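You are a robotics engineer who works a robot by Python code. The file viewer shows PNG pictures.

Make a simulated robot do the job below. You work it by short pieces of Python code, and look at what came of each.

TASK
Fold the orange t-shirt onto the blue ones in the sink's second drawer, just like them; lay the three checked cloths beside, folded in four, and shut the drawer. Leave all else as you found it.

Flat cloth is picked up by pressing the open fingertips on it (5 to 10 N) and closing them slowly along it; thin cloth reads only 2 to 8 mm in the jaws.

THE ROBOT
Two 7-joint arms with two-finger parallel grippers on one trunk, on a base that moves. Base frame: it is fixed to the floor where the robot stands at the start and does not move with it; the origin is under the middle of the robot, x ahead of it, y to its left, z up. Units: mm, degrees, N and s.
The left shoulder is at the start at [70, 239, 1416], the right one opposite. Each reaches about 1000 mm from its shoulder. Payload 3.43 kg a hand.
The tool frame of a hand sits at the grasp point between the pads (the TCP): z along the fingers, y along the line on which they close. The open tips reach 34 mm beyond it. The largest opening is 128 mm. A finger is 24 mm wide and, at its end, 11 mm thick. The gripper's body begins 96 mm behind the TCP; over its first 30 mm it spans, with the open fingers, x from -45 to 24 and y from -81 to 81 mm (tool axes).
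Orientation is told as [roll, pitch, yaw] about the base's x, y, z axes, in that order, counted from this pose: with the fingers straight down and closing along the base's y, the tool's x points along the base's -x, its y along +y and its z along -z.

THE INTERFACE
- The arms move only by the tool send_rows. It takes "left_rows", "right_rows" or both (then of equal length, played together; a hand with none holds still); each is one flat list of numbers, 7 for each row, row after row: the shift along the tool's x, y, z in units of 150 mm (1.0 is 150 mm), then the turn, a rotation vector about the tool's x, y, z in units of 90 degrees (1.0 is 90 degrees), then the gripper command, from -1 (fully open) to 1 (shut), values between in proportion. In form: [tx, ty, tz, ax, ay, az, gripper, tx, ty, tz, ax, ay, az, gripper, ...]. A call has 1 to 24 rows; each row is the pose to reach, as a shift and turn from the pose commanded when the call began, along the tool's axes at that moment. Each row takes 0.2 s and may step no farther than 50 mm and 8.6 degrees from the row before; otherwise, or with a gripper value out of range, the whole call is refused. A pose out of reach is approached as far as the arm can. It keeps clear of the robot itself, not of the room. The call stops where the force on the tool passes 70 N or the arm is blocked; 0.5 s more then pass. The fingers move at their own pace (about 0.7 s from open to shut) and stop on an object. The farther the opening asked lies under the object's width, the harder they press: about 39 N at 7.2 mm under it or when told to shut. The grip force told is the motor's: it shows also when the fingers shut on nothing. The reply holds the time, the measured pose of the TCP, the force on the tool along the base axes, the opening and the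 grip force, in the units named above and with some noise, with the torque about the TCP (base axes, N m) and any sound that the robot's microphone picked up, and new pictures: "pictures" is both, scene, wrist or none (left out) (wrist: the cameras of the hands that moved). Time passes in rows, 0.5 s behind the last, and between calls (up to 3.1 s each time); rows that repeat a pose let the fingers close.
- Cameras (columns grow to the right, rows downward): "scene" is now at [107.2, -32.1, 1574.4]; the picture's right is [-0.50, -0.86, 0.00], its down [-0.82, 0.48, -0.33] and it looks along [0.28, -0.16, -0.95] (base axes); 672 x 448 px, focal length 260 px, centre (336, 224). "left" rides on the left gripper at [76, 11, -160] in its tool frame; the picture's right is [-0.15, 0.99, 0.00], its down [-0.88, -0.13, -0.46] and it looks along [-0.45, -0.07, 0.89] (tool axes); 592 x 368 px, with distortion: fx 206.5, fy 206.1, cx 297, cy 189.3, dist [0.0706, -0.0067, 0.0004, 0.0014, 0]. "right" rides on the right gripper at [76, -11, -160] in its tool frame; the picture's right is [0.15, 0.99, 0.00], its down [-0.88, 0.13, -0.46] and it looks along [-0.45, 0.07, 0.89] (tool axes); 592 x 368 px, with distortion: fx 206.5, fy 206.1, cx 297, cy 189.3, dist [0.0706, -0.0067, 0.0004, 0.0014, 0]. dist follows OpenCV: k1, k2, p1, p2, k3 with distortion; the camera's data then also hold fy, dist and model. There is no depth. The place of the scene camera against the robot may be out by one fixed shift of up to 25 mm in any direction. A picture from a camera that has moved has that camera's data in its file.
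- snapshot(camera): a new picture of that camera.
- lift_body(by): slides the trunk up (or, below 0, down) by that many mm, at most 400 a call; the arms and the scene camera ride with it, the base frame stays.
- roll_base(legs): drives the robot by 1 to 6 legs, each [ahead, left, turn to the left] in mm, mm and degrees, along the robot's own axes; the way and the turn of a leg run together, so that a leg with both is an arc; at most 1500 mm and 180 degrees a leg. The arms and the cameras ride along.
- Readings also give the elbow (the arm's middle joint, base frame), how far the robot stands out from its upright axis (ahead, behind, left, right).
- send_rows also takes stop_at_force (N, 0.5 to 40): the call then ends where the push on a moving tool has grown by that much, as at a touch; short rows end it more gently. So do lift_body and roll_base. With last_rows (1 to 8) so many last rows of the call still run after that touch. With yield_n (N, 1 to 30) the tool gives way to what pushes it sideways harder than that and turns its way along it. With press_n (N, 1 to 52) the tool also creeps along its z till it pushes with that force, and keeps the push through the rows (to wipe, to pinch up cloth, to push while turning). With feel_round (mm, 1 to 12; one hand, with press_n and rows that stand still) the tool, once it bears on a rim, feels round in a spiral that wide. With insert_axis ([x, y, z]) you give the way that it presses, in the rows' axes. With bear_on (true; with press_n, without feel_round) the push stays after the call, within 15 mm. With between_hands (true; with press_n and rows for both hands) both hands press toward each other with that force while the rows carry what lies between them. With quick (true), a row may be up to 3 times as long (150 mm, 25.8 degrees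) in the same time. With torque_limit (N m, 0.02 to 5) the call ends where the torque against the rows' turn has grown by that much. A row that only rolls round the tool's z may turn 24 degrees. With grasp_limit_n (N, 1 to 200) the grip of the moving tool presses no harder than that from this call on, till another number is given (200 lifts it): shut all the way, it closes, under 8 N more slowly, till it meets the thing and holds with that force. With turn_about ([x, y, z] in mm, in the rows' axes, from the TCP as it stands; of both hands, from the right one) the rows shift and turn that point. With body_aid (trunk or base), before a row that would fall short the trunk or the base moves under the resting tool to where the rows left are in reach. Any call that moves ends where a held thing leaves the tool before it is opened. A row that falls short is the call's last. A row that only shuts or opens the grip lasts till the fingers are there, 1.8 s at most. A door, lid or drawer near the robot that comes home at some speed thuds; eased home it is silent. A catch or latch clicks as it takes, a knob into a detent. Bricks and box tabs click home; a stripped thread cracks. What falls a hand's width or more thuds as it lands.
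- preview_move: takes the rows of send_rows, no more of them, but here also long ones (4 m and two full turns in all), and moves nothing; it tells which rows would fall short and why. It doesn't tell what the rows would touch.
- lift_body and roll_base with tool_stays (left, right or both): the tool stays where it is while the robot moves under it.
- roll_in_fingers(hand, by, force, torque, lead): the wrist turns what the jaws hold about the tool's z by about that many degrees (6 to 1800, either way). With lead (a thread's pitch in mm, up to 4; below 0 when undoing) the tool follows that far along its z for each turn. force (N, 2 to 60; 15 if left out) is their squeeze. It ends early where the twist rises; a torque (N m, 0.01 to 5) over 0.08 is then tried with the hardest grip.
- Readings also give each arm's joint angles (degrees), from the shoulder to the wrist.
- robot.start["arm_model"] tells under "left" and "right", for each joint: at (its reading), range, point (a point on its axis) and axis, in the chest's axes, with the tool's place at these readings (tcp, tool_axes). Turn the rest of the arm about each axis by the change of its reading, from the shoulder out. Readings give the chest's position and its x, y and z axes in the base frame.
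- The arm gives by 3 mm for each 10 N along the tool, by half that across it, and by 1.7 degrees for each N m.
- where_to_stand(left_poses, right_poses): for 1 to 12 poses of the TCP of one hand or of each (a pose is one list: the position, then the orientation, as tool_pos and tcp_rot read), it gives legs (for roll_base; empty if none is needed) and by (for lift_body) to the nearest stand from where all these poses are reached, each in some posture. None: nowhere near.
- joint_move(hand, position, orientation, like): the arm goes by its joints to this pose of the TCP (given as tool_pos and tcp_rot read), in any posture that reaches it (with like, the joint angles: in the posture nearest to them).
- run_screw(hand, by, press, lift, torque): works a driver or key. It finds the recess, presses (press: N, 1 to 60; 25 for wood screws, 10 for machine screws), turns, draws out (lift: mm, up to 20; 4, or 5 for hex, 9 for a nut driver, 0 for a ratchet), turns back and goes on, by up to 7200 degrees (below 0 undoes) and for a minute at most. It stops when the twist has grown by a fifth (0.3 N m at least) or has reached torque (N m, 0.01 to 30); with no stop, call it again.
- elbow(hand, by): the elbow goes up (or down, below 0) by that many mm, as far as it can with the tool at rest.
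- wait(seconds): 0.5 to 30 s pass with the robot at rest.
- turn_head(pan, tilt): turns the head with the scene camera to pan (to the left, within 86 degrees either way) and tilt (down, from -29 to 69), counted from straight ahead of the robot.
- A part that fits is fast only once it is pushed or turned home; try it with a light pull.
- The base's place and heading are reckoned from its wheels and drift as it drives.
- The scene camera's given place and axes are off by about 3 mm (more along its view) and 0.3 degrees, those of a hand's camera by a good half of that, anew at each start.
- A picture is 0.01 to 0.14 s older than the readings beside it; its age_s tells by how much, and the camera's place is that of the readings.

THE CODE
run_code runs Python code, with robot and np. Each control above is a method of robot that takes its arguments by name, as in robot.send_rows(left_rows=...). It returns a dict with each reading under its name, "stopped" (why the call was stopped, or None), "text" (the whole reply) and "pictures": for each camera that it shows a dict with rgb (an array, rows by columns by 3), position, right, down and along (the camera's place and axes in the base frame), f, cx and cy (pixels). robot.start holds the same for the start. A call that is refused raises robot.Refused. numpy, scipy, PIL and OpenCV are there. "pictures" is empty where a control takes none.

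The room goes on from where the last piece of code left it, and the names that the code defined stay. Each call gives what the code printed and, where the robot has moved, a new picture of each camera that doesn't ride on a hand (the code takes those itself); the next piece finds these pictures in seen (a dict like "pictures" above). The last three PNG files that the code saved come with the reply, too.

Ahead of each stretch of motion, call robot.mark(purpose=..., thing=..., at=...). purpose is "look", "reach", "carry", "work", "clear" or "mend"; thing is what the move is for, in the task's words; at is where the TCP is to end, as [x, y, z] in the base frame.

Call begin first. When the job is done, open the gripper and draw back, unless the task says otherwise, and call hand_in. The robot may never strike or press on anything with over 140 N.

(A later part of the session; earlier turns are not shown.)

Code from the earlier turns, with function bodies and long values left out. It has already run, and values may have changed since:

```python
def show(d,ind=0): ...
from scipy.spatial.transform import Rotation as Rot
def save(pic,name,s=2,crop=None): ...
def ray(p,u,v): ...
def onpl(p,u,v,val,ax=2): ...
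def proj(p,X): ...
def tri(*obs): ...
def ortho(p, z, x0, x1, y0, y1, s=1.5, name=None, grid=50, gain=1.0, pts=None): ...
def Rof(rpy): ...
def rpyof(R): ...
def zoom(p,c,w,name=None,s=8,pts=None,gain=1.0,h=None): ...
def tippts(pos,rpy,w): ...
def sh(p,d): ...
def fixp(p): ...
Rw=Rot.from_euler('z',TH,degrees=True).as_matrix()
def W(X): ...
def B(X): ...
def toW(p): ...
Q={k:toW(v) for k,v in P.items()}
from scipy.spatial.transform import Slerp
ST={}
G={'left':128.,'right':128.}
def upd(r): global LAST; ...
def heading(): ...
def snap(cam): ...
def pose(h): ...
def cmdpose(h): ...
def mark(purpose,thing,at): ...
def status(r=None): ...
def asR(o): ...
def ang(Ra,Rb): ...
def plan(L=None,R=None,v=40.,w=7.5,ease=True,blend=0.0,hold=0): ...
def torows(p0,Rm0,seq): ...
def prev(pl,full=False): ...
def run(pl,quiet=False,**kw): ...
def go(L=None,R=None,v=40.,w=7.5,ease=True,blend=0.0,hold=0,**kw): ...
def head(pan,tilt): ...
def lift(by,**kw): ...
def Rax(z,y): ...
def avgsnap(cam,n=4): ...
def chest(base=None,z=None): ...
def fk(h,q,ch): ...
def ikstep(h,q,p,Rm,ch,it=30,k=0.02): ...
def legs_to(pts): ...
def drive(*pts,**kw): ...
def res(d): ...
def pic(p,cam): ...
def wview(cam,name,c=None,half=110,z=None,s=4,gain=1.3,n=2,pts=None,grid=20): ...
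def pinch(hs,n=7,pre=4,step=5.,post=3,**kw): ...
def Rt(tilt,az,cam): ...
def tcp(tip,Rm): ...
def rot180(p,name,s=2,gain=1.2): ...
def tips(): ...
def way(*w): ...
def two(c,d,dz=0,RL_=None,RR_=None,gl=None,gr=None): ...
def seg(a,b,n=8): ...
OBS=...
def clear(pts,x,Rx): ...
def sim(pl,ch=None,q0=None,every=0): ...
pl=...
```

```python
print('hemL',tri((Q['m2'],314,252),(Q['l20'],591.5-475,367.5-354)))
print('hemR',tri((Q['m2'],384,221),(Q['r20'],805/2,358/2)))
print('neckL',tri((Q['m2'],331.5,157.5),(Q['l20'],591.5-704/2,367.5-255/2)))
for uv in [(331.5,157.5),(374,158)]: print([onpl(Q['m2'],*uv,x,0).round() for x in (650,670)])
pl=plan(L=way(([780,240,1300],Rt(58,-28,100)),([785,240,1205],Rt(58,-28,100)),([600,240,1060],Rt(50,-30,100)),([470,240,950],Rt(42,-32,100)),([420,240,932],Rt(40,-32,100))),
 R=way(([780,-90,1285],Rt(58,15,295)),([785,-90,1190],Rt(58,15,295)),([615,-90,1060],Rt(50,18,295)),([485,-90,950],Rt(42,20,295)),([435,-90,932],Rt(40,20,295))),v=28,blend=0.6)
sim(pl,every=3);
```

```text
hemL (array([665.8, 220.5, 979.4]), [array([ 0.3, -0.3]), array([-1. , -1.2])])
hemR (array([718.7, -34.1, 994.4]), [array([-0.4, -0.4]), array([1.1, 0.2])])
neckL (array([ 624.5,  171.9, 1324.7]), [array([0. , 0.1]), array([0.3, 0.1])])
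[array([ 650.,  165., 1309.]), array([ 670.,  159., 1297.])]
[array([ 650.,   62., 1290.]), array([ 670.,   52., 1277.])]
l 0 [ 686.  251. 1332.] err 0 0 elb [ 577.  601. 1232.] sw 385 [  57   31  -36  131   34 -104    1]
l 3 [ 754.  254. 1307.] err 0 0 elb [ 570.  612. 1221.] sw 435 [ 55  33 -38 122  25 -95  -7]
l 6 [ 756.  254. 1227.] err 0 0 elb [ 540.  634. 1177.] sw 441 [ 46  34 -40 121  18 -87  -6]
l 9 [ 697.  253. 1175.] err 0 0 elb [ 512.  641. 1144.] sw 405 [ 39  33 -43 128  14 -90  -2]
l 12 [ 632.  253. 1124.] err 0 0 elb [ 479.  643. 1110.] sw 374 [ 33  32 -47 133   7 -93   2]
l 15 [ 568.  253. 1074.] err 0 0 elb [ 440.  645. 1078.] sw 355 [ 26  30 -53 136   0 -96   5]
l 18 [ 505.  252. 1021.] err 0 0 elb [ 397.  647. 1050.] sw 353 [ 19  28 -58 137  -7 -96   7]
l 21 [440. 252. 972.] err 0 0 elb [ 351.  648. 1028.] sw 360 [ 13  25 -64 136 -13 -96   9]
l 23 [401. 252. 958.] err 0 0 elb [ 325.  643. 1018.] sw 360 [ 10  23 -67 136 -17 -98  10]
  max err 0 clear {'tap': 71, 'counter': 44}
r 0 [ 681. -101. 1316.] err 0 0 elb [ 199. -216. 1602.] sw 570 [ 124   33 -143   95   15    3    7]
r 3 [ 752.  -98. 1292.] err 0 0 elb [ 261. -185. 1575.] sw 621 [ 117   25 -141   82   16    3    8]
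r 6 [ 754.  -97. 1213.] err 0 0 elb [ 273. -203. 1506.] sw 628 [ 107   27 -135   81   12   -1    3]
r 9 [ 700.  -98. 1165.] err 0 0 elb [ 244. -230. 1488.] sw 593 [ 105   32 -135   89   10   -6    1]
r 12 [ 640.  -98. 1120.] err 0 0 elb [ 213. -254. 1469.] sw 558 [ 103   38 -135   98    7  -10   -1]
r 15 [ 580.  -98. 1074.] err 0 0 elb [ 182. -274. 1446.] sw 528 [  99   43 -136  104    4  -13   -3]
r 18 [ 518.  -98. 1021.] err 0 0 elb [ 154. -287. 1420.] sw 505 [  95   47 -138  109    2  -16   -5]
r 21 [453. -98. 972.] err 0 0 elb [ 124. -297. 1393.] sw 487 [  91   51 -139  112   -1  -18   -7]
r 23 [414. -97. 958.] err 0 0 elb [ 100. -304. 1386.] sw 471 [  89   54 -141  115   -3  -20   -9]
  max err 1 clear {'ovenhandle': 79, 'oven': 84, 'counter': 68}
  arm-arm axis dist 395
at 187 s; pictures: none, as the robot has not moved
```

```python
pl=plan(L=way(([780,240,1295],Rt(58,-28,100)),([790,240,1225],Rt(56,-28,100)),([700,240,1165],Rt(50,-30,100)),([575,240,1075],Rt(42,-32,100))),
 R=way(([775,-88,1265],Rt(58,15,295)),([785,-88,1195],Rt(56,15,295)),([705,-88,1140],Rt(52,16,295)),([590,-88,1055],Rt(46,18,295))),v=24,blend=0.8)
sim(pl)
mark('work','orange t-shirt',[365,252,958]); run(pl)
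```

```text
l 18 [ 556.  252. 1100.] err 0 0 elb [ 475.  619. 1099.] sw 342 [  33   28  -52  139   13 -106    7]
  max err 1 clear {'tap': 71}
r 18 [ 567.  -96. 1079.] err 0 0 elb [ 190. -266. 1476.] sw 516 [ 105   41 -142  106    7  -13   -2]
  max err 1 clear {'ovenhandle': 92, 'oven': 96}
  arm-arm axis dist 389
  > left joints allow a turn about the tool's z of: [260.0, -130.0]
  > right joints allow a turn about the tool's z of: [320.0, -190.0]
L [ 556.3  252.5 1101. ] rpy [ 33.9 -26.5 -88.1] w 2.0 gf 39.0 F [-0.2 -0.2  1.2] elb [ 476.  621. 1104.] q [  34   29  -52  139   13 -106    8]
R [ 566.9  -94.6 1079. ] rpy [-45.9   4.9 113. ] w 2.4 gf 7.0 F [1.4 0.4 0.3] elb [ 188. -265. 1478.] q [ 105   40 -142  107    6  -14    0]
t 191.2 base [ 28. 359.] -24.5 chest z 1414.9
at 191 s; pictures: scene
```

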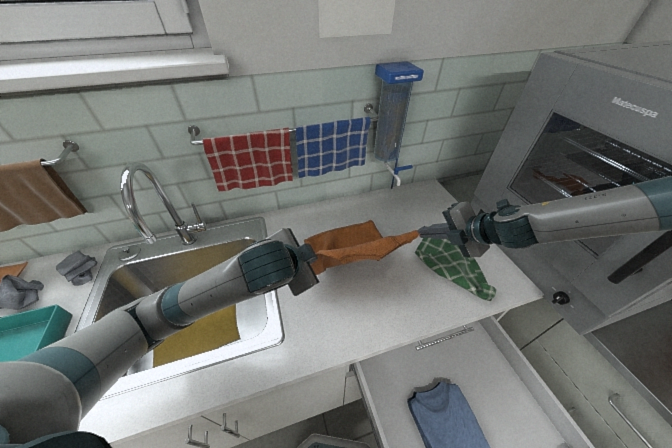

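```python
pl=plan(L=way(([470,240,1005],Rt(38,-32,100)),([405,240,960],Rt(36,-32,100)),([385,240,932],Rt(36,-32,100))),
 R=way(([495,-88,995],Rt(42,20,295)),([435,-88,957],Rt(38,20,295)),([417,-88,932],Rt(38,20,295))),v=22,blend=0.8)
sim(pl); run(pl)
Q['n0']=avgsnap('scene',3); ortho(Q['n0'],915,280,850,-260,400,s=1.6,name='z0',gain=1.2)
Q['l21']=avgsnap('left',2); rot180(Q['l21'],'z1')
Q['r21']=avgsnap('right',2); save(Q['r21'],'z2')
```

```text
l 11 [368. 251. 960.] err 0 0 elb [ 356.  620. 1025.] sw 352 [  16   22  -76  137  -14 -106   18]
  max err 0 clear {'counter': 46}
r 11 [397. -95. 959.] err 0 0 elb [ 100. -304. 1397.] sw 459 [  92   54 -144  118   -1  -22  -10]
  max err 1 clear {'ovenhandle': 87, 'oven': 91, 'counter': 89}
  arm-arm axis dist 390
  > left joints allow a turn about the tool's z of: [280.0, -140.0]
  > right joints allow a turn about the tool's z of: [330.0, -170.0]
L [367.9 251.6 959.9] rpy [ 28.  -23.1 -86.2] w 2.0 gf 39.2 F [ 0.2 -0.8  2. ] elb [ 352.  624. 1025.] q [  15   23  -76  138  -14 -106   17]
R [397.4 -95.2 958.5] rpy [-37.9   3.  113.9] w 2.4 gf 7.6 F [ 0.9  0.1 -0.2] elb [  65. -309. 1368.] q [  84   59 -132  118   15  -23  -31]
t 195.7 base [ 28. 359.] -24.5 chest z 1415.9
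at 196 s; pictures: scene, z0.png, z1.png, z2.png
```

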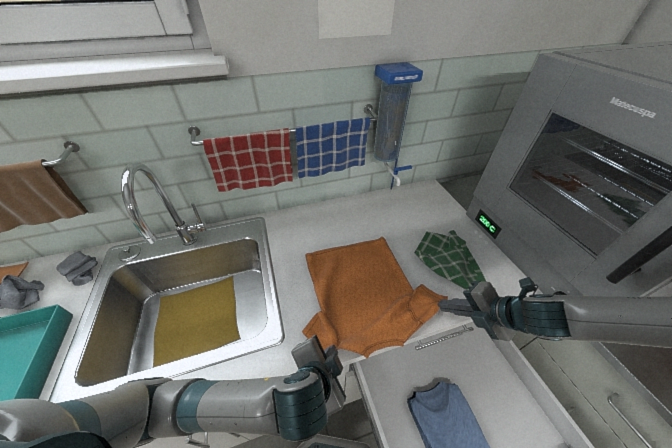

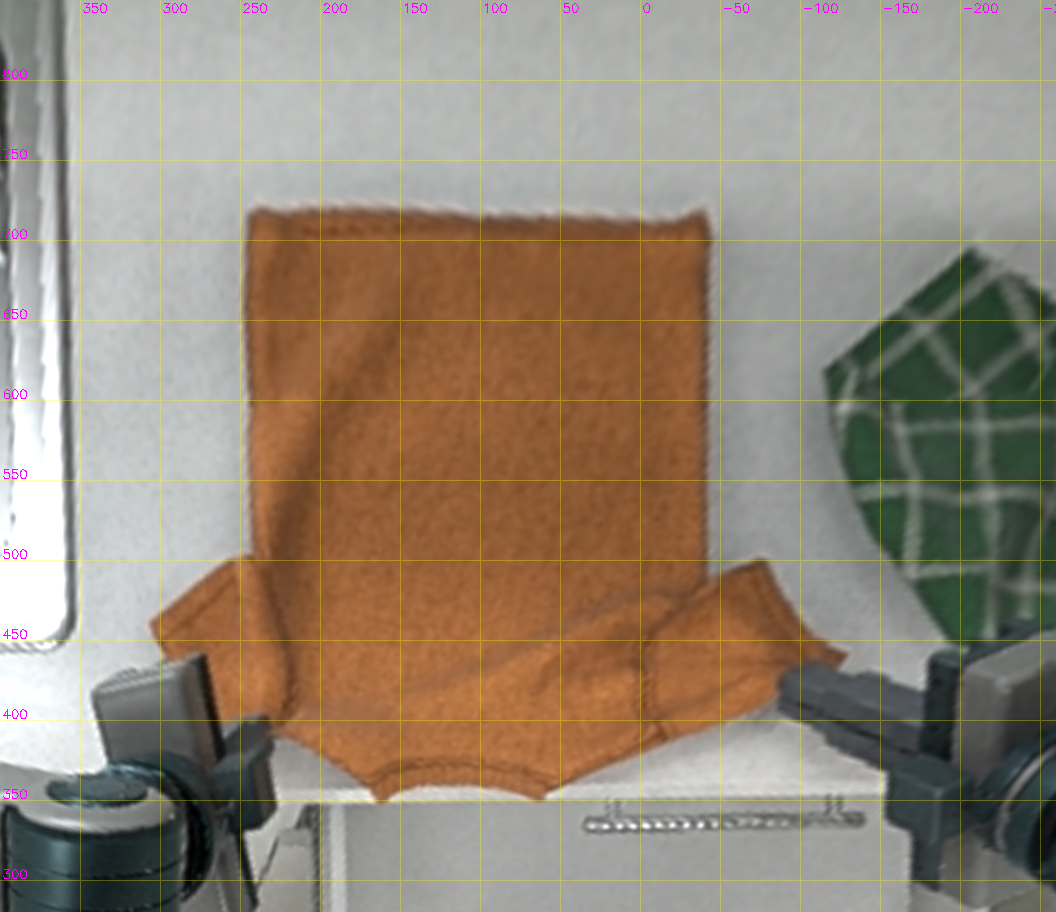

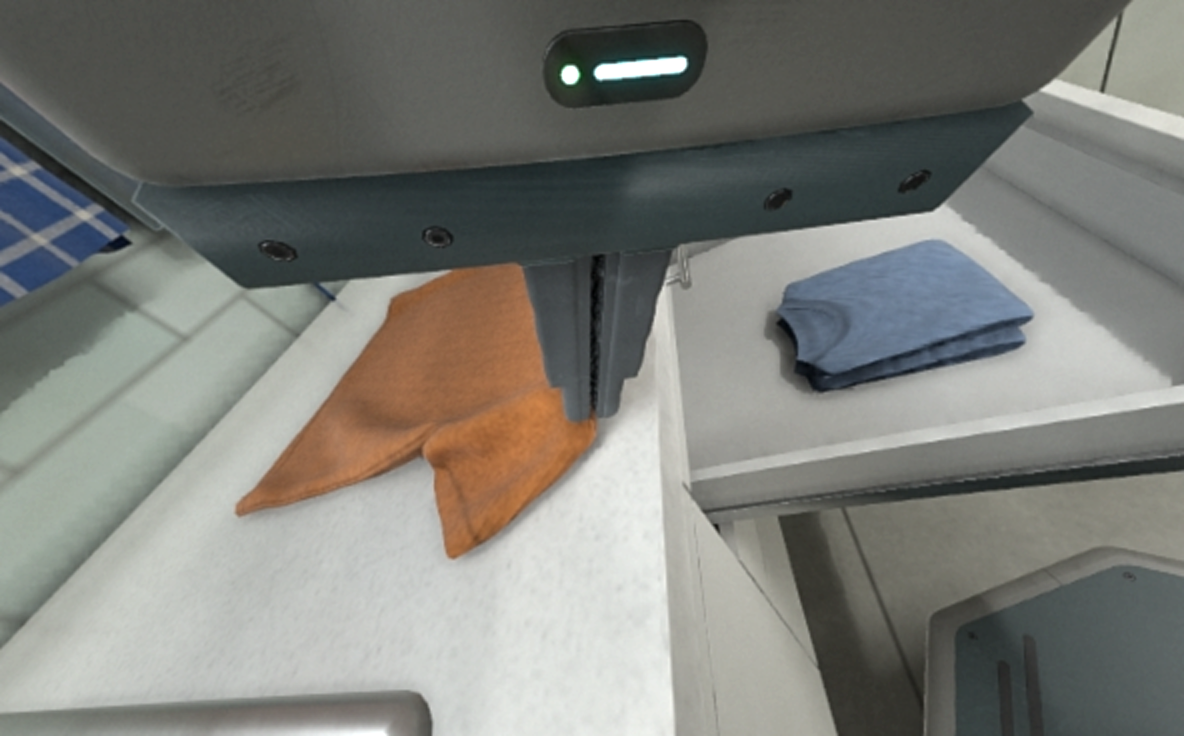

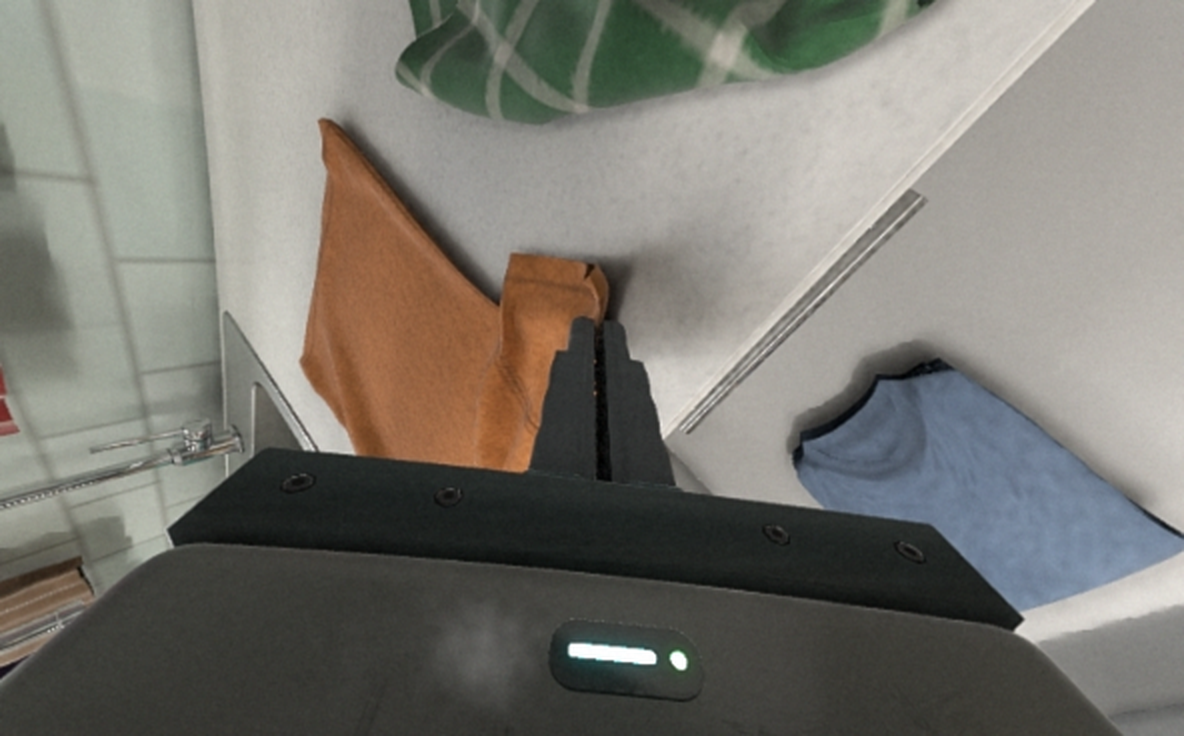

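```python
print('edge l',[onpl(Q['l21'],591.5-u/2,367.5-v/2,911).round() for u,v in[(661,400),(668,700)]],'edge r',[onpl(Q['r21'],u/2,v/2,911).round() for u,v in[(800,291),(1000,80)]])
RLh=Rt(36,-32,100); RRh=Rt(38,20,295)
go(L=way(([355,234,930],RLh)),R=way(([383,-97,930],RRh)),v=15,quiet=True)
mark('clear','orange t-shirt',[320,270,1020])
pl=plan(L=way(([355,234,932],RLh,22),([335,246,960],RLh,26),([330,255,1010],RLh,30)),R=way(([383,-97,932],RRh,22),([362,-106,960],RRh,26),([365,-120,1010],RRh,30)),v=18); sim(pl); run(pl)
Q['n1']=avgsnap('scene',4); ortho(Q['n1'],915,280,780,-200,380,s=1.8,name='z0',gain=1.2)
Q['l22']=avgsnap('left',2); rot180(Q['l22'],'z1')
Q['r22']=avgsnap('right',2); save(Q['r22'],'z2')
```

```text
edge l [array([356., 236., 911.]), array([357., 351., 911.])] edge r [array([ 362., -160.,  911.]), array([ 365., -232.,  911.])]
l 6 [ 313.  266. 1038.] err 42 7 elb [167. 578. 988.] sw 323 [  -6    6  -61  142  -34 -113  -16]
  max err 49 clear {'counter': 39}
r 6 [ 345. -127. 1037.] err 0 0 elb [ -24. -318. 1423.] sw 409 [ 102   71 -142  127   36  -22  -53]
  max err 0 clear {'ovenhandle': 98}
  arm-arm axis dist 393
  > left hand out of reach, approached as far as the arm can: row 4 (row 4: the arm would meet the robot's body; short by 9.0 mm and 0.0 degrees)
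  > left joints allow a turn about the tool's z of: [180.0, -130.0]
  > right joints allow a turn about the tool's z of: [250.0, -140.0]
L [319.  256.5 988.8] rpy [ 28.4 -23.1 -85.8] w 26.9 gf 0.1 F [0.  0.  1.9] elb [ 302.  602. 1004.] q [  10   17  -78  142  -23 -114   12]
R [ 342.9 -116.1  997.2] rpy [-37.9   3.4 113.9] w 27.2 gf 0.0 F [ 0.6 -0.5 -0.8] elb [ -31. -315. 1375.] q [  82   72 -125  126   30  -25  -53]
t 199.1 base [ 28. 359.] -24.5 chest z 1415.4
at 200 s; pictures: scene, z0.png, z1.png, z2.png
```

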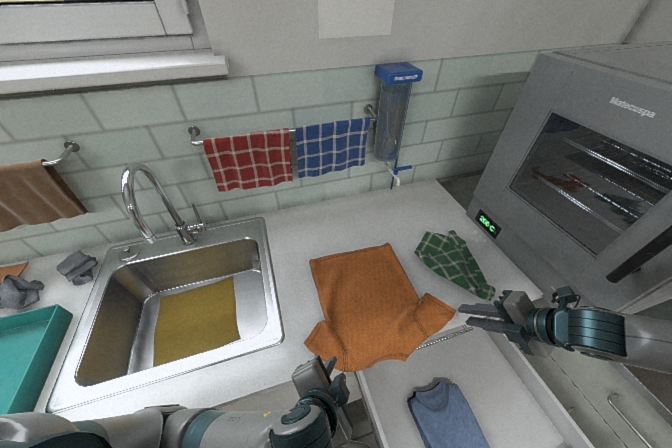

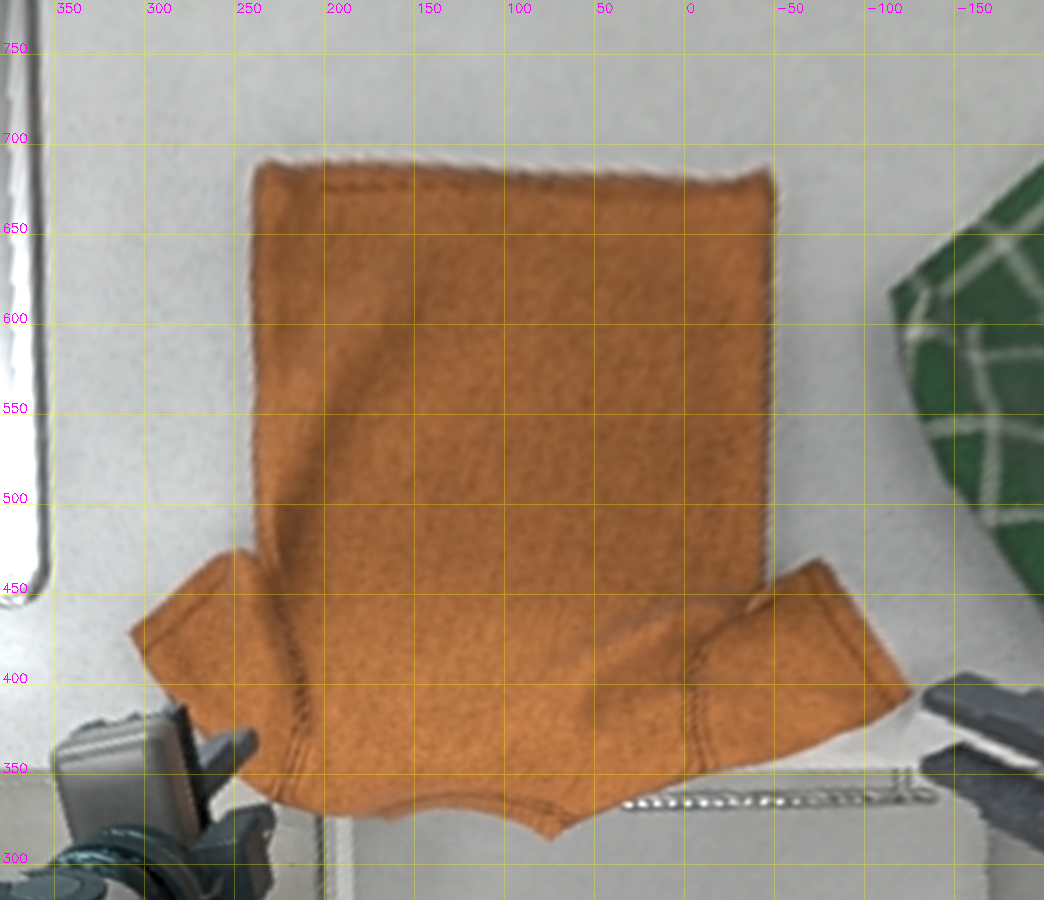

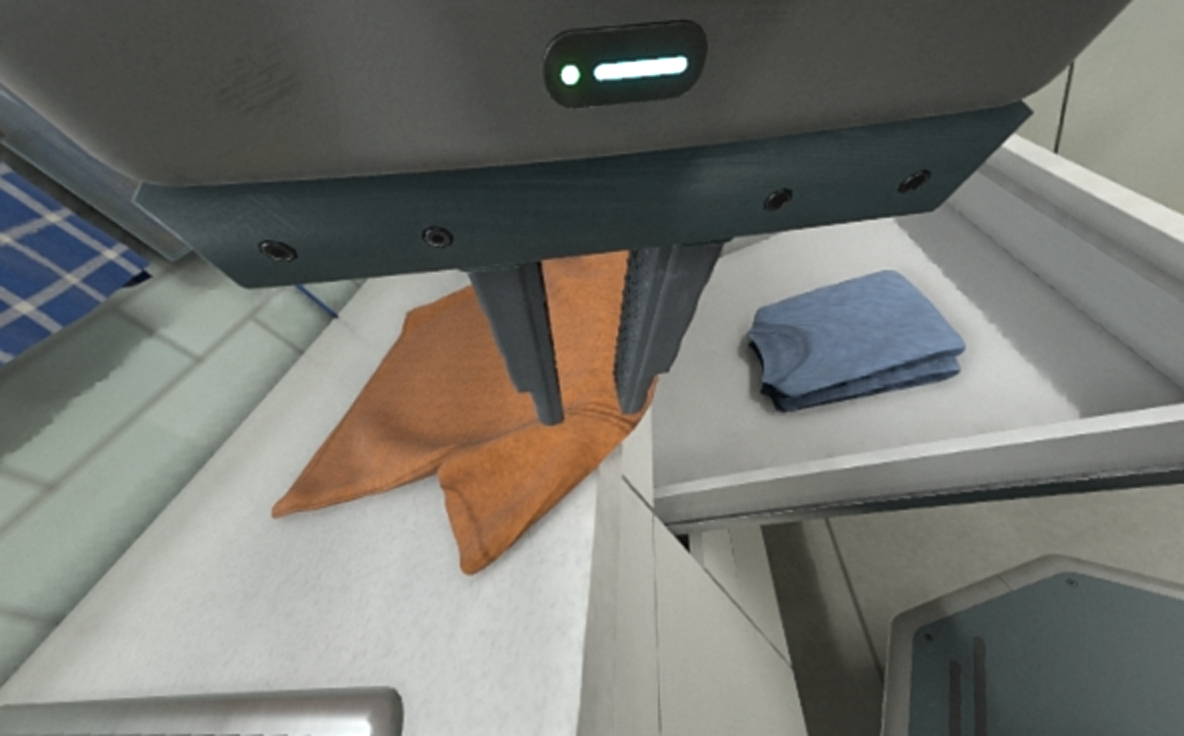

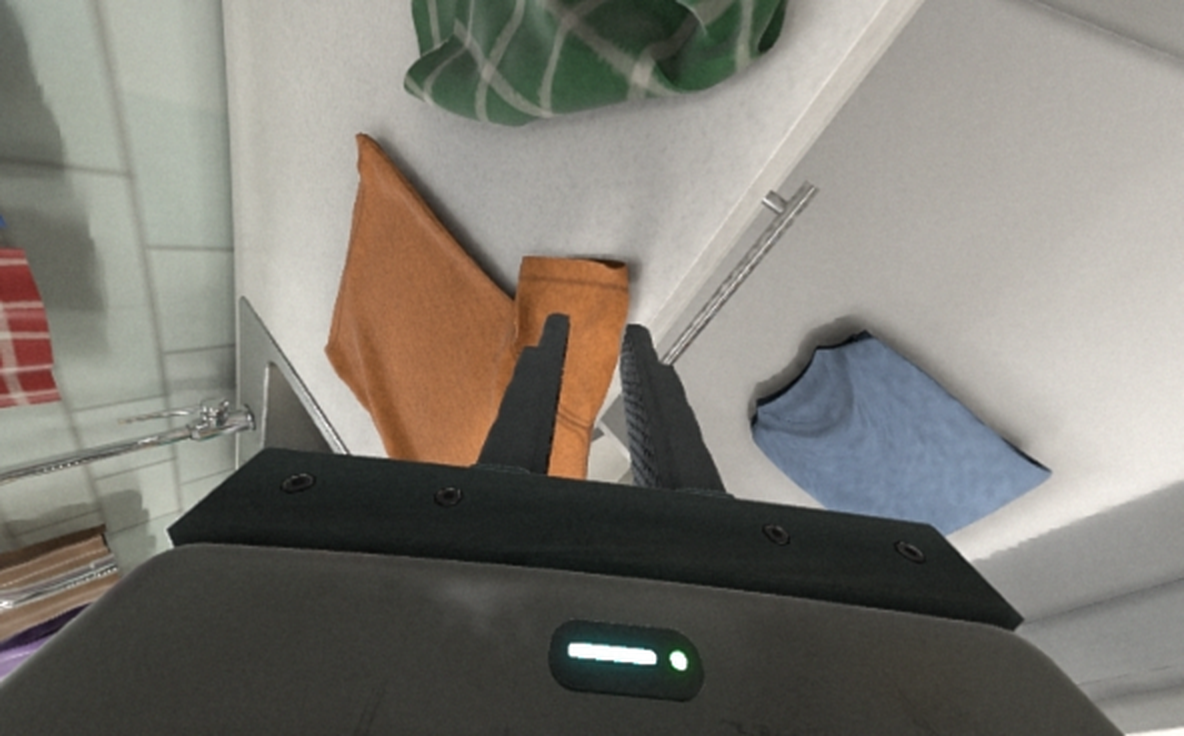

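```python
print('T',onpl(Q['r22'],628/2,263/2,914).round(),'U',onpl(Q['r22'],523/2,256/2,914).round(),'H',onpl(Q['r22'],360/2,134/2,914).round(), tri((Q['r22'],360/2,134/2),(Q['l22'],591.5-408/2,367.5-311/2)))
print('TL',onpl(Q['l22'],591.5-470/2,367.5-574/2,914).round(),'HL',onpl(Q['l22'],591.5-272/2,367.5-515/2,914).round())
RL1=Rt(14,-5,175); RR1=Rt(0,0,200)
pl=plan(L=way(([450,200,1010],Rt(32,-25,120),27),([668,-27,955],RL1,27)),R=way(([390,-110,985],Rt(20,20,250),27),([420,-95,955],RR1,27)),blend=1)
sim(pl,every=4); rr=prev(pl)
```

```text
T [ 396. -128.  914.] U [469. -77. 914.] H [689. -39. 914.] (array([679.4, -43.4, 923.9]), [array([-2.9, -0.9]), array([-1.6, -0.7])])
TL [431. 305. 914.] HL [701. 233. 914.]
l 0 [328. 253. 993.] err 0 0 elb [ 285.  598. 1000.] sw 323 [   8   16  -73  142  -23 -113    9]
l 4 [ 397.  223. 1023.] err 0 0 elb [221. 521. 988.] sw 343 [   2    2  -49  139  -22 -113   -6]
l 8 [ 485.  155. 1027.] err 0 0 elb [ 241.  407. 1013.] sw 442 [  11  -12  -34  121  -23 -112   -1]
l 12 [ 593.   43. 1003.] err 0 0 elb [ 331.  307. 1090.] sw 619 [  31  -20  -24   83  -18 -104   27]
l 15 [660. -26. 988.] err 0 0 elb [ 418.  261. 1193.] sw 731 [ 51 -21 -26  46  -3 -91  52]
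  max err 1 clear {'counter': 47}
r 0 [ 346. -116.  999.] err 0 0 elb [ -23. -316. 1376.] sw 418 [  83   71 -125  125   33  -27  -51]
r 4 [ 368. -115. 1011.] err 0 0 elb [  27. -315. 1385.] sw 423 [  86   64 -121  124   51  -41  -32]
r 8 [ 388. -110. 1011.] err 0 0 elb [  83. -307. 1386.] sw 447 [  87   57 -117  120   63  -52  -11]
r 12 [ 408. -101.  997.] err 0 0 elb [ 142. -289. 1377.] sw 482 [  85   49 -114  113   71  -61   11]
r 15 [420. -95. 989.] err 0 0 elb [ 173. -275. 1370.] sw 512 [  84   44 -113  107   77  -66   22]
  max err 0 clear {'ovenhandle': 84, 'oven': 86}
  arm-arm axis dist 160
every row is in reach
at 200 s; pictures: scene
```

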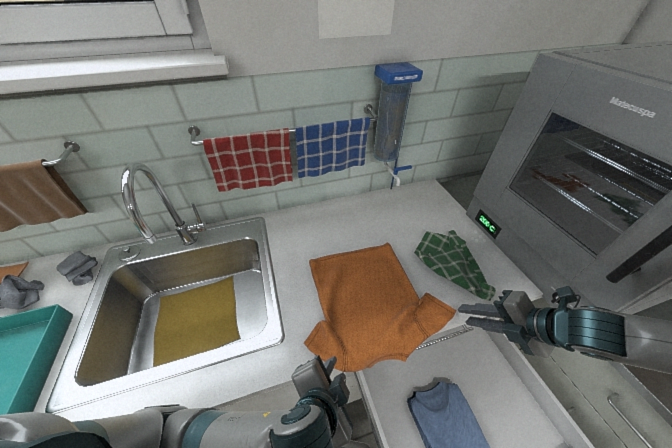

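```python
RL1=Rt(14,-3,177); RR1=Rt(12,22,202)
pl=plan(L=way(([450,200,1010],Rt(30,-25,120),27),([668,-29,955],RL1,27)),R=way(([390,-110,985],Rt(25,20,250),27),([420,-100,955],RR1,27)),blend=1)
mark('reach','orange t-shirt',[660,-29,945]); run(pl)
def tipquad(h,tip=None,w=None):
    p,Rm=pose(h); w=G[h] if w is None else w
    t=p+34*Rm[:,2] if tip is None else np.array(tip,float)
    return [t+Rm@np.array([sx*12,sy*(w/2+d),0]) for sx in(-1,1) for sy in(-1,1) for d in (0,11)]
Q['l23']=wview('left','z0',c=[670,-30],half=70,s=5.5,z=914,pts=tipquad('left'),gain=1.1)
Q['r23']=wview('right','z1',c=[420,-100],half=70,s=5.5,z=914,pts=tipquad('right'),gain=1.1)
```

```text
> left hand out of reach, approached as far as the arm can: row 8 (row 8: the arm would meet the robot's body; short by 30.0 mm and 6.0 degrees)
  > left joints allow a turn about the tool's z of: [160.0, 0.0]
  > right joints allow a turn about the tool's z of: [200.0, -170.0]
L [ 438.7  198.5 1035.7] rpy [ 18.1 -24.1 -63.4] w 26.9 gf 0.0 F [-0.   0.3  0.7] elb [213. 453. 998.] q [   5   -8  -38  133  -23 -115  -12]
R [ 380.4 -113.5 1012.9] rpy [-17.1 -16.4  66.6] w 27.2 gf 0.0 F [0.1 0.1 0. ] elb [  41. -313. 1382.] q [  85   63 -117  123   57  -44  -16]
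t 202.4 base [ 28. 359.] -24.5 chest z 1415.9
at 202 s; pictures: scene, z0.png, z1.png
```

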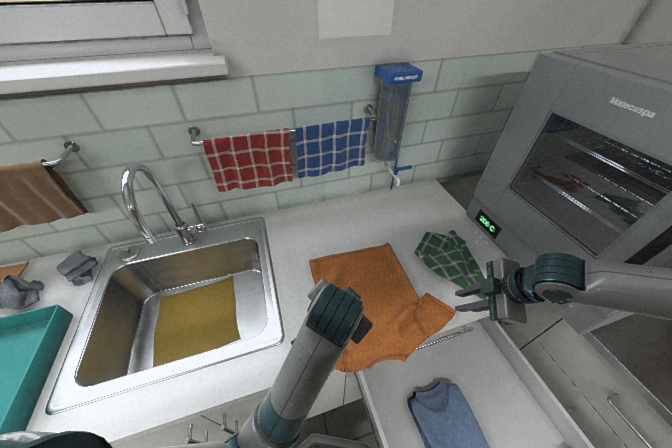

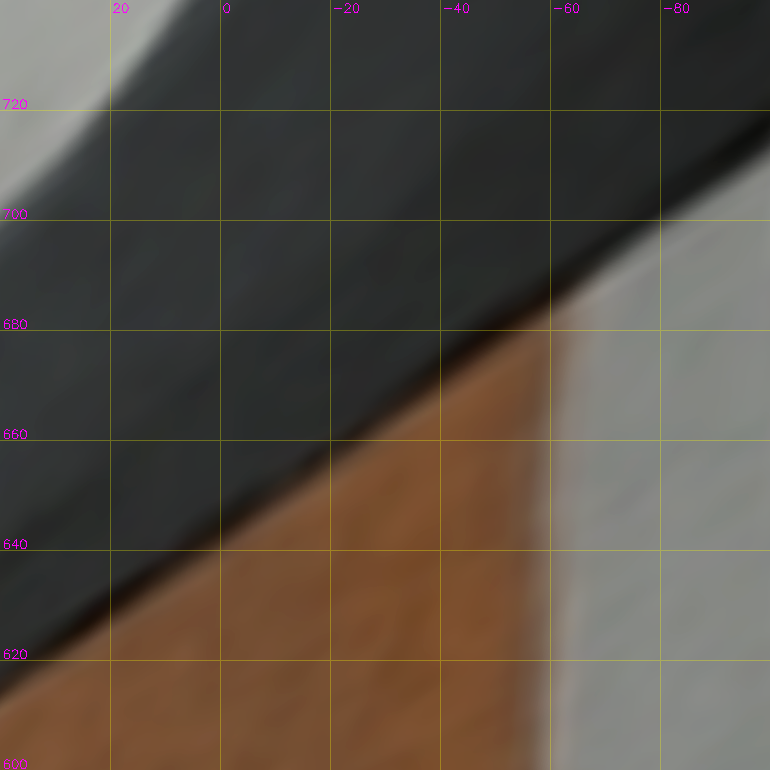

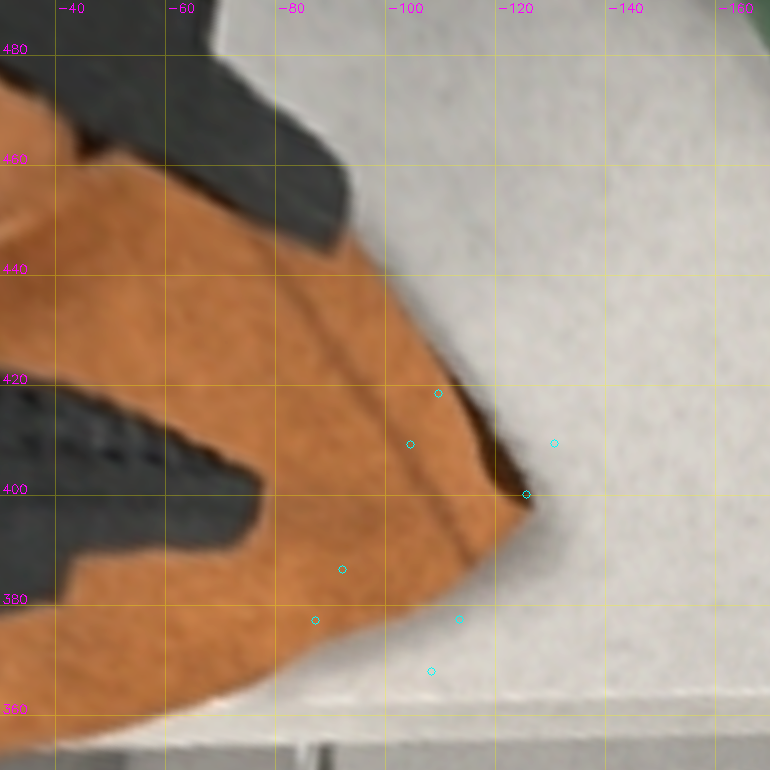

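```python
r=upd(robot.elbow(hand='left',by=270)); status(r)
pl=plan(L=way(([668,-29,955],RL1,27)),R=way(([418,-102,955],RR1,27)))
sim(pl); rr=prev(pl)
if 'every row' in rr['text']:
    run(pl)
    Q['l23']=wview('left','z0',c=[670,-30],half=70,s=5.5,z=914,pts=tipquad('left'),gain=1.1)
    Q['r23']=wview('right','z1',c=[420,-100],half=70,s=5.5,z=914,pts=tipquad('right'),gain=1.1)
```

```text
> left hand out of reach, approached as far as the arm can: row 1
L [ 439.3  198.7 1035.4] rpy [ 18.1 -24.1 -63.4] w 26.9 gf 0.0 F [ 0.1 -0.4  1.2] elb [213. 454. 998.] q [   5   -8  -38  133  -23 -115  -12]
R [ 380.4 -113.7 1012.8] rpy [-17.2 -16.4  66.7] w 27.2 gf 0.1 F [0.7 0.2 0. ] elb [  40. -313. 1382.] q [  85   63 -117  123   57  -44  -16]
t 202.8 base [ 28. 359.] -24.5 chest z 1415.9
l 9 [660. -29. 988.] err 1 0 elb [ 421.  259. 1198.] sw 734 [ 52 -21 -27  44  -2 -91  54]
  max err 1 clear {'counter': 91}
r 9 [ 411. -105.  988.] err 0 0 elb [ 113. -298. 1360.] sw 483 [  81   53 -111  113   68  -56   21]
  max err 0 clear {'ovenhandle': 99, 'oven': 109}
  arm-arm axis dist 193
left hand would fall short: row 1, 2, 3, 4, 5, 6, 7, 8, 9, 10 (row 1: the arm would meet the robot's body; short by 18.0 mm and 3.0 degrees; another posture of the arm reaches the last pose; with body_aid the robot looks for a place from which the rows are in reach)
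at 203 s; pictures: scene
```

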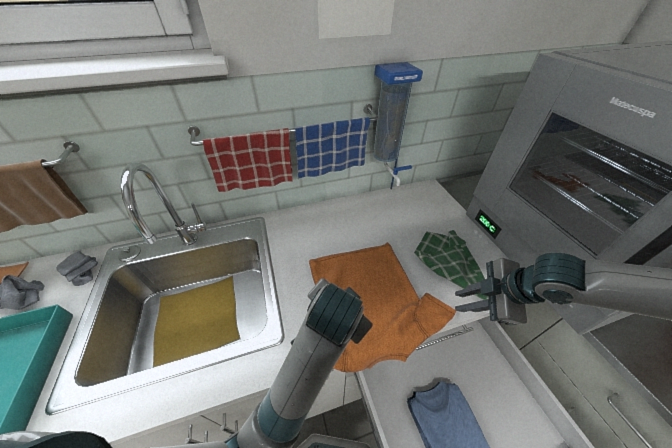

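```python
def jcheck(h,q1,n=12,verbose=True):
    q0=np.array(ST[h+'_joint angles']); ch=chest(); worst={}; zs=[]
    for t in np.linspace(0,1,n):
        x,Rx,pts,_=fk(h,q0+(q1-q0)*t,ch); zs.append((x+34*Rx[:,2]).round())
        for k,v in clear(pts,x,Rx).items(): worst[k]=min(worst.get(k,1e9),v)
    print('tips',[tuple(z.astype(int).tolist()) for z in zs[::2]],'clear',{k:round(v) for k,v in worst.items() if v<110})
def jmove(h,p,Rm,like):
    r=upd(robot.joint_move(hand=h,position=[float(v) for v in B(p)],orientation=[float(v) for v in rpyof(Rw@Rm)],like=[float(v) for v in like])); status(r); return r
pt=tcp([655,-15,1000],RL1)
q1,e,a,pts=ikstep('left',[58,10,-70,70,50,-90,60],pt,RL1,chest(),it=100); print(q1.round(),e,a,pts[3].round()); jcheck('left',q1)
```

```text
[ 65.  -6. -69.  57.  43. -92.  78.] 0.027283766883135458 0.0020181475523948886 [ 513.  317. 1251.]
tips [(452, 194, 1008), (466, 97, 999), (479, 30, 984), (505, -9, 970), (552, -24, 966), (617, -21, 982)] clear {'counter': 59}
at 203 s; pictures: none, as the robot has not moved
```

```python
mark('reach','orange t-shirt',[660,-29,945])
jmove('left',pt,RL1,q1)
pl=plan(L=way(([668,-29,955],RL1,27)),R=way(([418,-102,955],RR1,27)))
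sim(pl); rr=prev(pl)
if 'every row' in rr['text']:
    run(pl)
    Q['l23']=wview('left','z0',c=[670,-30],half=70,s=5.5,z=914,pts=tipquad('left'),gain=1.1)
    Q['r23']=wview('right','z1',c=[420,-100],half=70,s=5.5,z=914,pts=tipquad('right'),gain=1.1)
```

```text
L [ 646.4  -15.6 1032.6] rpy [ -0.  -13.9  -3.1] w 26.9 gf 0.1 F [-1.3  0.  -0.3] elb [ 511.  321. 1242.] q [ 64  -6 -66  59  40 -94  77]
R [ 380.4 -113.9 1012.8] rpy [-17.2 -16.4  66.7] w 27.2 gf 0.2 F [ 0.6 -0.  -0.1] elb [  38. -314. 1381.] q [  85   63 -117  123   57  -44  -16]
t 206.2 base [ 28. 359.] -24.5 chest z 1415.0
l 6 [660. -29. 988.] err 0 0 elb [ 491.  293. 1241.] sw 732 [ 64 -10 -67  45  39 -85  73]
  max err 0 clear {}
r 6 [ 411. -105.  988.] err 0 0 elb [ 113. -299. 1359.] sw 481 [  81   53 -111  113   68  -56   21]
  max err 1 clear {'ovenhandle': 98, 'oven': 108}
  arm-arm axis dist 196
every row is in reach
  > left joints allow a turn about the tool's z of: [250.0, -110.0]
  > right joints allow a turn about the tool's z of: [160.0, -200.0]
L [660.2 -27.8 987.7] rpy [  0.  -14.   -3.1] w 26.9 gf 0.0 F [-0.5 -0.1  0.4] elb [ 492.  301. 1238.] q [ 63 -10 -67  48  39 -86  73]
R [ 411.7 -104.4  988.5] rpy [  0.3 -11.9  21.9] w 27.2 gf 0.1 F [-0.2  0.7  0.9] elb [ 110. -297. 1361.] q [  81   53 -110  114   68  -56   21]
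t 208.6 base [ 28. 359.] -24.5 chest z 1415.4
at 209 s; pictures: scene, z0.png, z1.png
```

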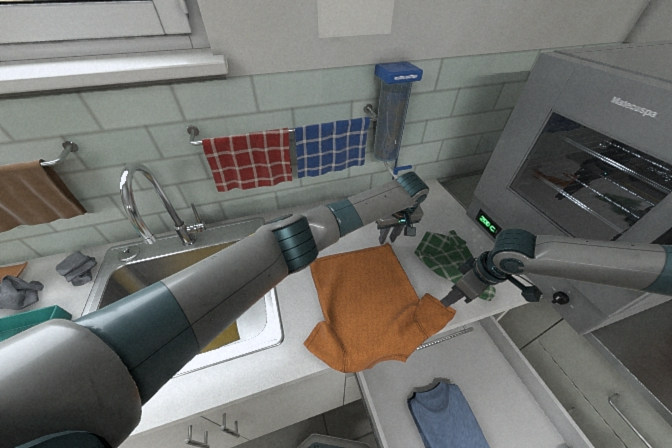

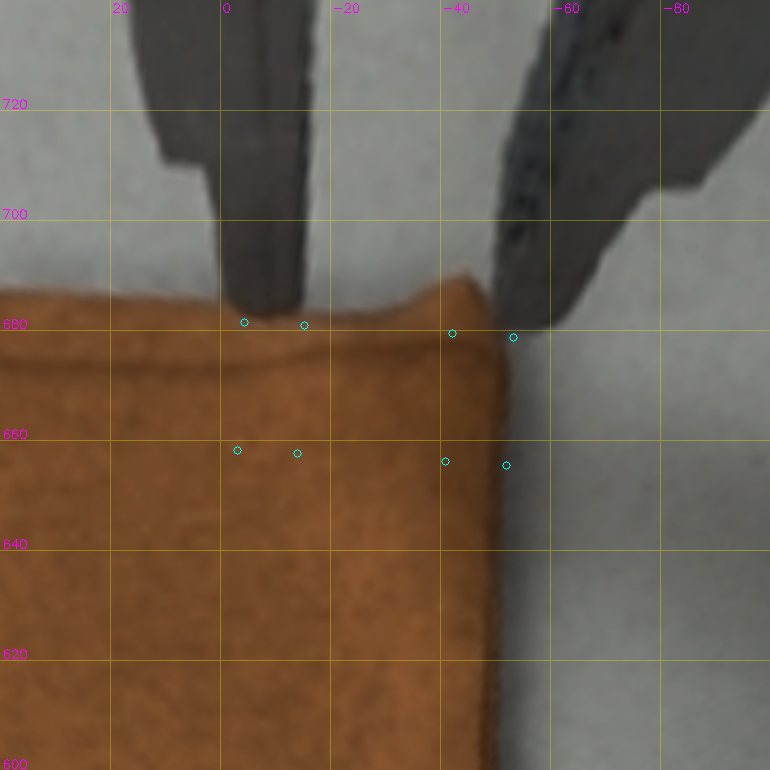

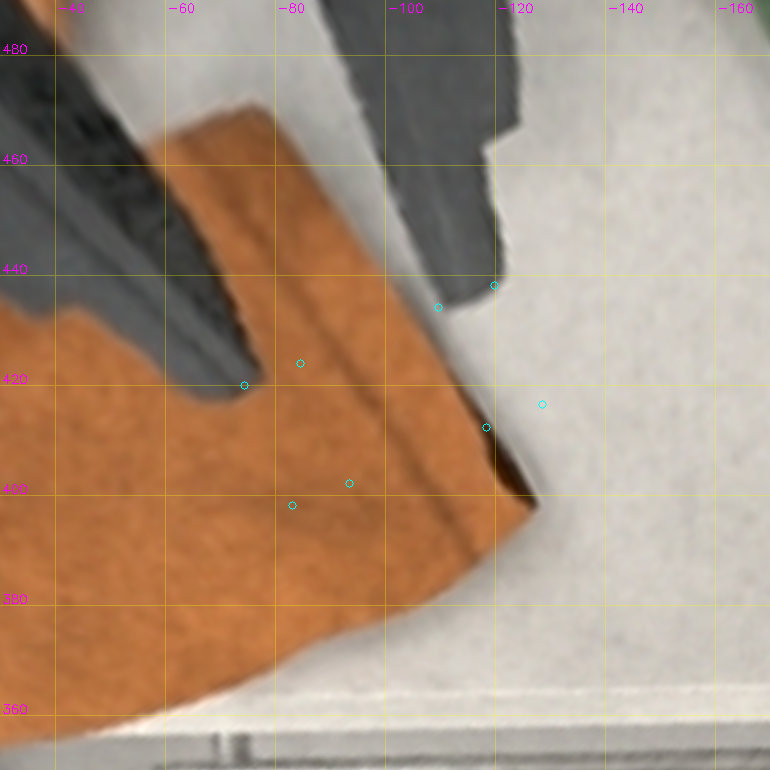

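```python
def scoop(sides,n=6,pre=3,steps=5,frac=1.0):
    """sides: {hand:+1/-1/0}: which finger (tool +y / -y) stays put; 0 closes evenly"""
    pl={h:[cmdpose(h)+(G[h],)]*pre for h in sides}
    r=run(pl,press_n=n,quiet=True); print('touch',{h:((pose(h)[0]+34*pose(h)[1][:,2]).round(1),W(ST[h+'_wrist_force']).round(1)) for h in sides})
    pl={}
    for h,sg in sides.items():
        p,Rm=cmdpose(h); w0=G[h]; ws=list(np.linspace(w0,0,steps+1)[1:])+[0,0]
        pl[h]=[(p+sg*frac*Rm[:,1]*(w0-max(w,2))/2,Rm,w) for w in ws]
    return run(pl,press_n=n)
go(L=way(([666,-42,921],RL1,27)),R=way(([418,-107,921],RR1,27)),v=18,quiet=True)
scoop({'left':1,'right':1})
Q['l24']=avgsnap('left',2); zoom(Q['l24'],(296,150),120,'z0',s=6,gain=1.5)
Q['r24']=avgsnap('right',2); zoom(Q['r24'],(296,150),120,'z1',s=6,gain=1.2)
```

```text
touch {'left': (array([668.1, -42.7, 915.8]), array([-0.7,  0.5,  3.4])), 'right': (array([ 419.3, -106.7,  915.4]), array([-0.1,  0.2,  1.2]))}
  > left joints allow a turn about the tool's z of: [250.0, -110.0]
  > right joints allow a turn about the tool's z of: [160.0, -210.0]
L [661.1 -30.6 948.8] rpy [ -0.  -14.4  -2.7] w 2.4 gf 39.2 F [-0.7 -2.4  6.8] elb [ 475.  286. 1229.] q [ 61 -12 -67  40  37 -80  71]
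R [408.7 -97.9 948. ] rpy [ -0.2 -12.2  21.9] w 2.0 gf 39.0 F [ 0.6 -1.9  6.1] elb [ 118. -291. 1335.] q [  76   51 -111  112   63  -54   23]
t 213.1 base [ 28. 359.] -24.5 chest z 1415.6
at 213 s; pictures: scene, z0.png, z1.png
```

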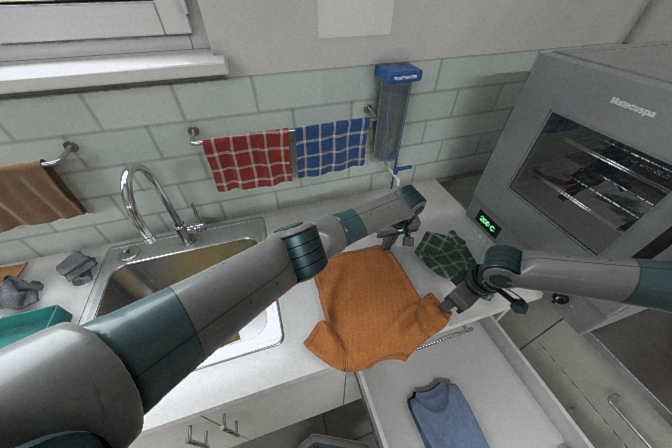

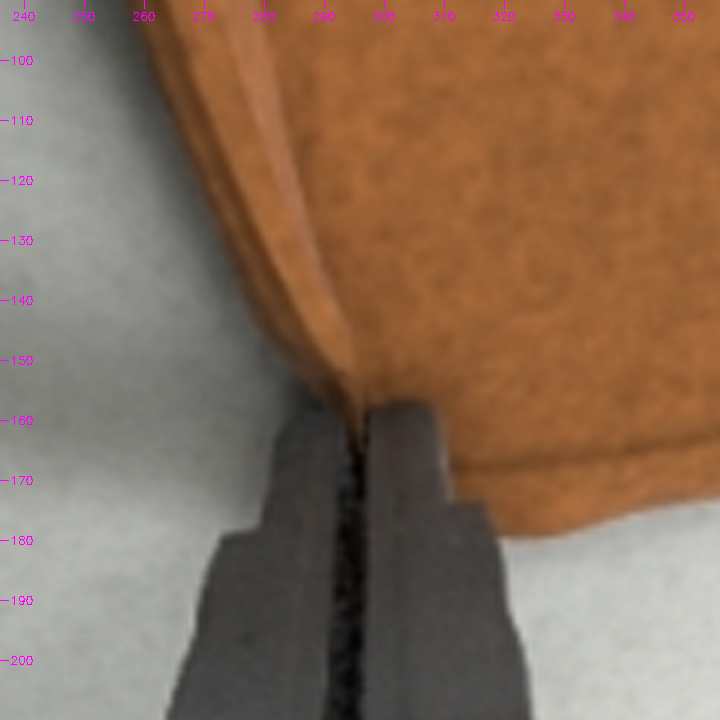

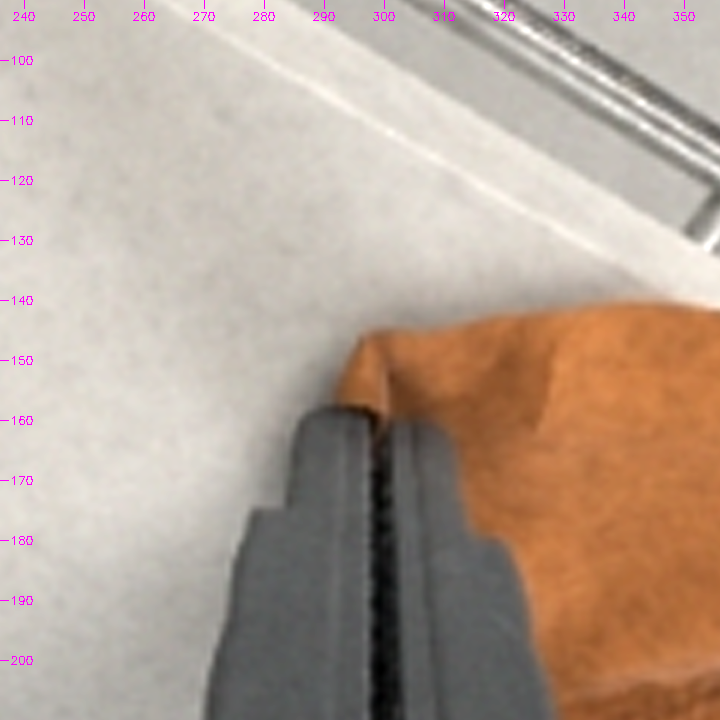

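```python
def arc(t0,t1,R0_,R1_,h,n=10,g=None):
    t0=np.array(t0,float); t1=np.array(t1,float); sl=Slerp([0,1],Rot.from_matrix([R0_,R1_])); o=[]
    for th in np.linspace(0,np.pi,n+1)[1:]:
        u=(1-np.cos(th))/2; t=t0+(t1-t0)*u; t[2]=t0[2]+(t1[2]-t0[2])*th/np.pi+h*np.sin(th)
        o.append((t,sl(th/np.pi).as_matrix()))
    return way(*o)
tl,tr=tips(); print(tl,tr)
RL2=Rt(26,-62,180); RR2=Rt(27,-38,168)
pl=plan(L=arc(tl,[669,60,928],pose('left')[1],RL2,38),R=arc(tr,[428,135,928],pose('right')[1],RR2,92),v=20)
sim(pl); rr=prev(pl)
```

```text
[669.51063282 -30.96435285 915.86817252] [415.38424896 -95.37302815 914.76806206]
l 17 [662.  73. 959.] err 0 0 elb [ 515.  486. 1141.] sw 621 [ 47  14 -58  83  39 -74  77]
  max err 1 clear {'counter': 90}
r 17 [416. 145. 958.] err 0 0 elb [ 300. -122. 1225.] sw 431 [  65   15 -109  123   34 -100  101]
  max err 0 clear {'ovenhandle': 72, 'oven': 87, 'counter': 104}
  arm-arm axis dist 188
every row is in reach
at 213 s; pictures: scene
```

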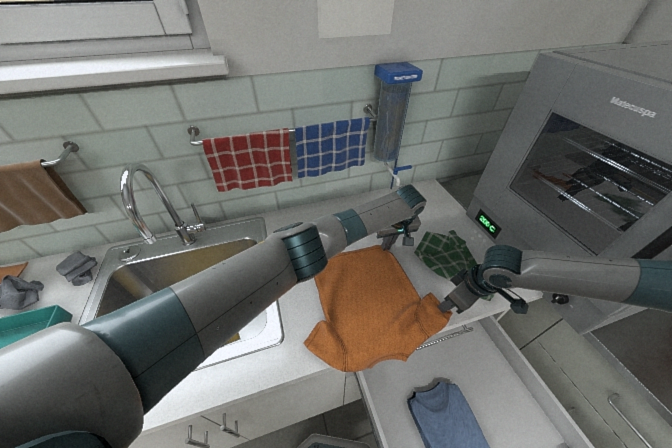

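```python
mark('work','orange t-shirt',[416,145,958]); run(pl)
Q['o0']=avgsnap('scene',3); ortho(Q['o0'],918,280,780,-150,380,s=1.8,name='z0',gain=1.2)
Q['l25']=avgsnap('left',2); rot180(Q['l25'],'z1')
Q['r25']=avgsnap('right',2); rot180(Q['r25'],'z2')
```

```text
> left joints allow a turn about the tool's z of: [300.0, -130.0]
  > right joints allow a turn about the tool's z of: [160.0, -310.0]
L [662.1  74.7 957.4] rpy [-23.5 -11.7   2.5] w 2.4 gf 39.2 F [ 0.2 -0.7  1.9] elb [ 515.  491. 1140.] q [ 47  15 -58  84  39 -74  78]
R [414.7 144.8 956.4] rpy [-12.6 -24.   -9.1] w 2.0 gf 39.5 F [1.2 0.5 1.8] elb [ 294. -121. 1218.] q [  63   16 -108  124   33 -101  100]
t 218.3 base [ 28. 359.] -24.5 chest z 1415.3
at 218 s; pictures: scene, z0.png, z1.png, z2.png
```

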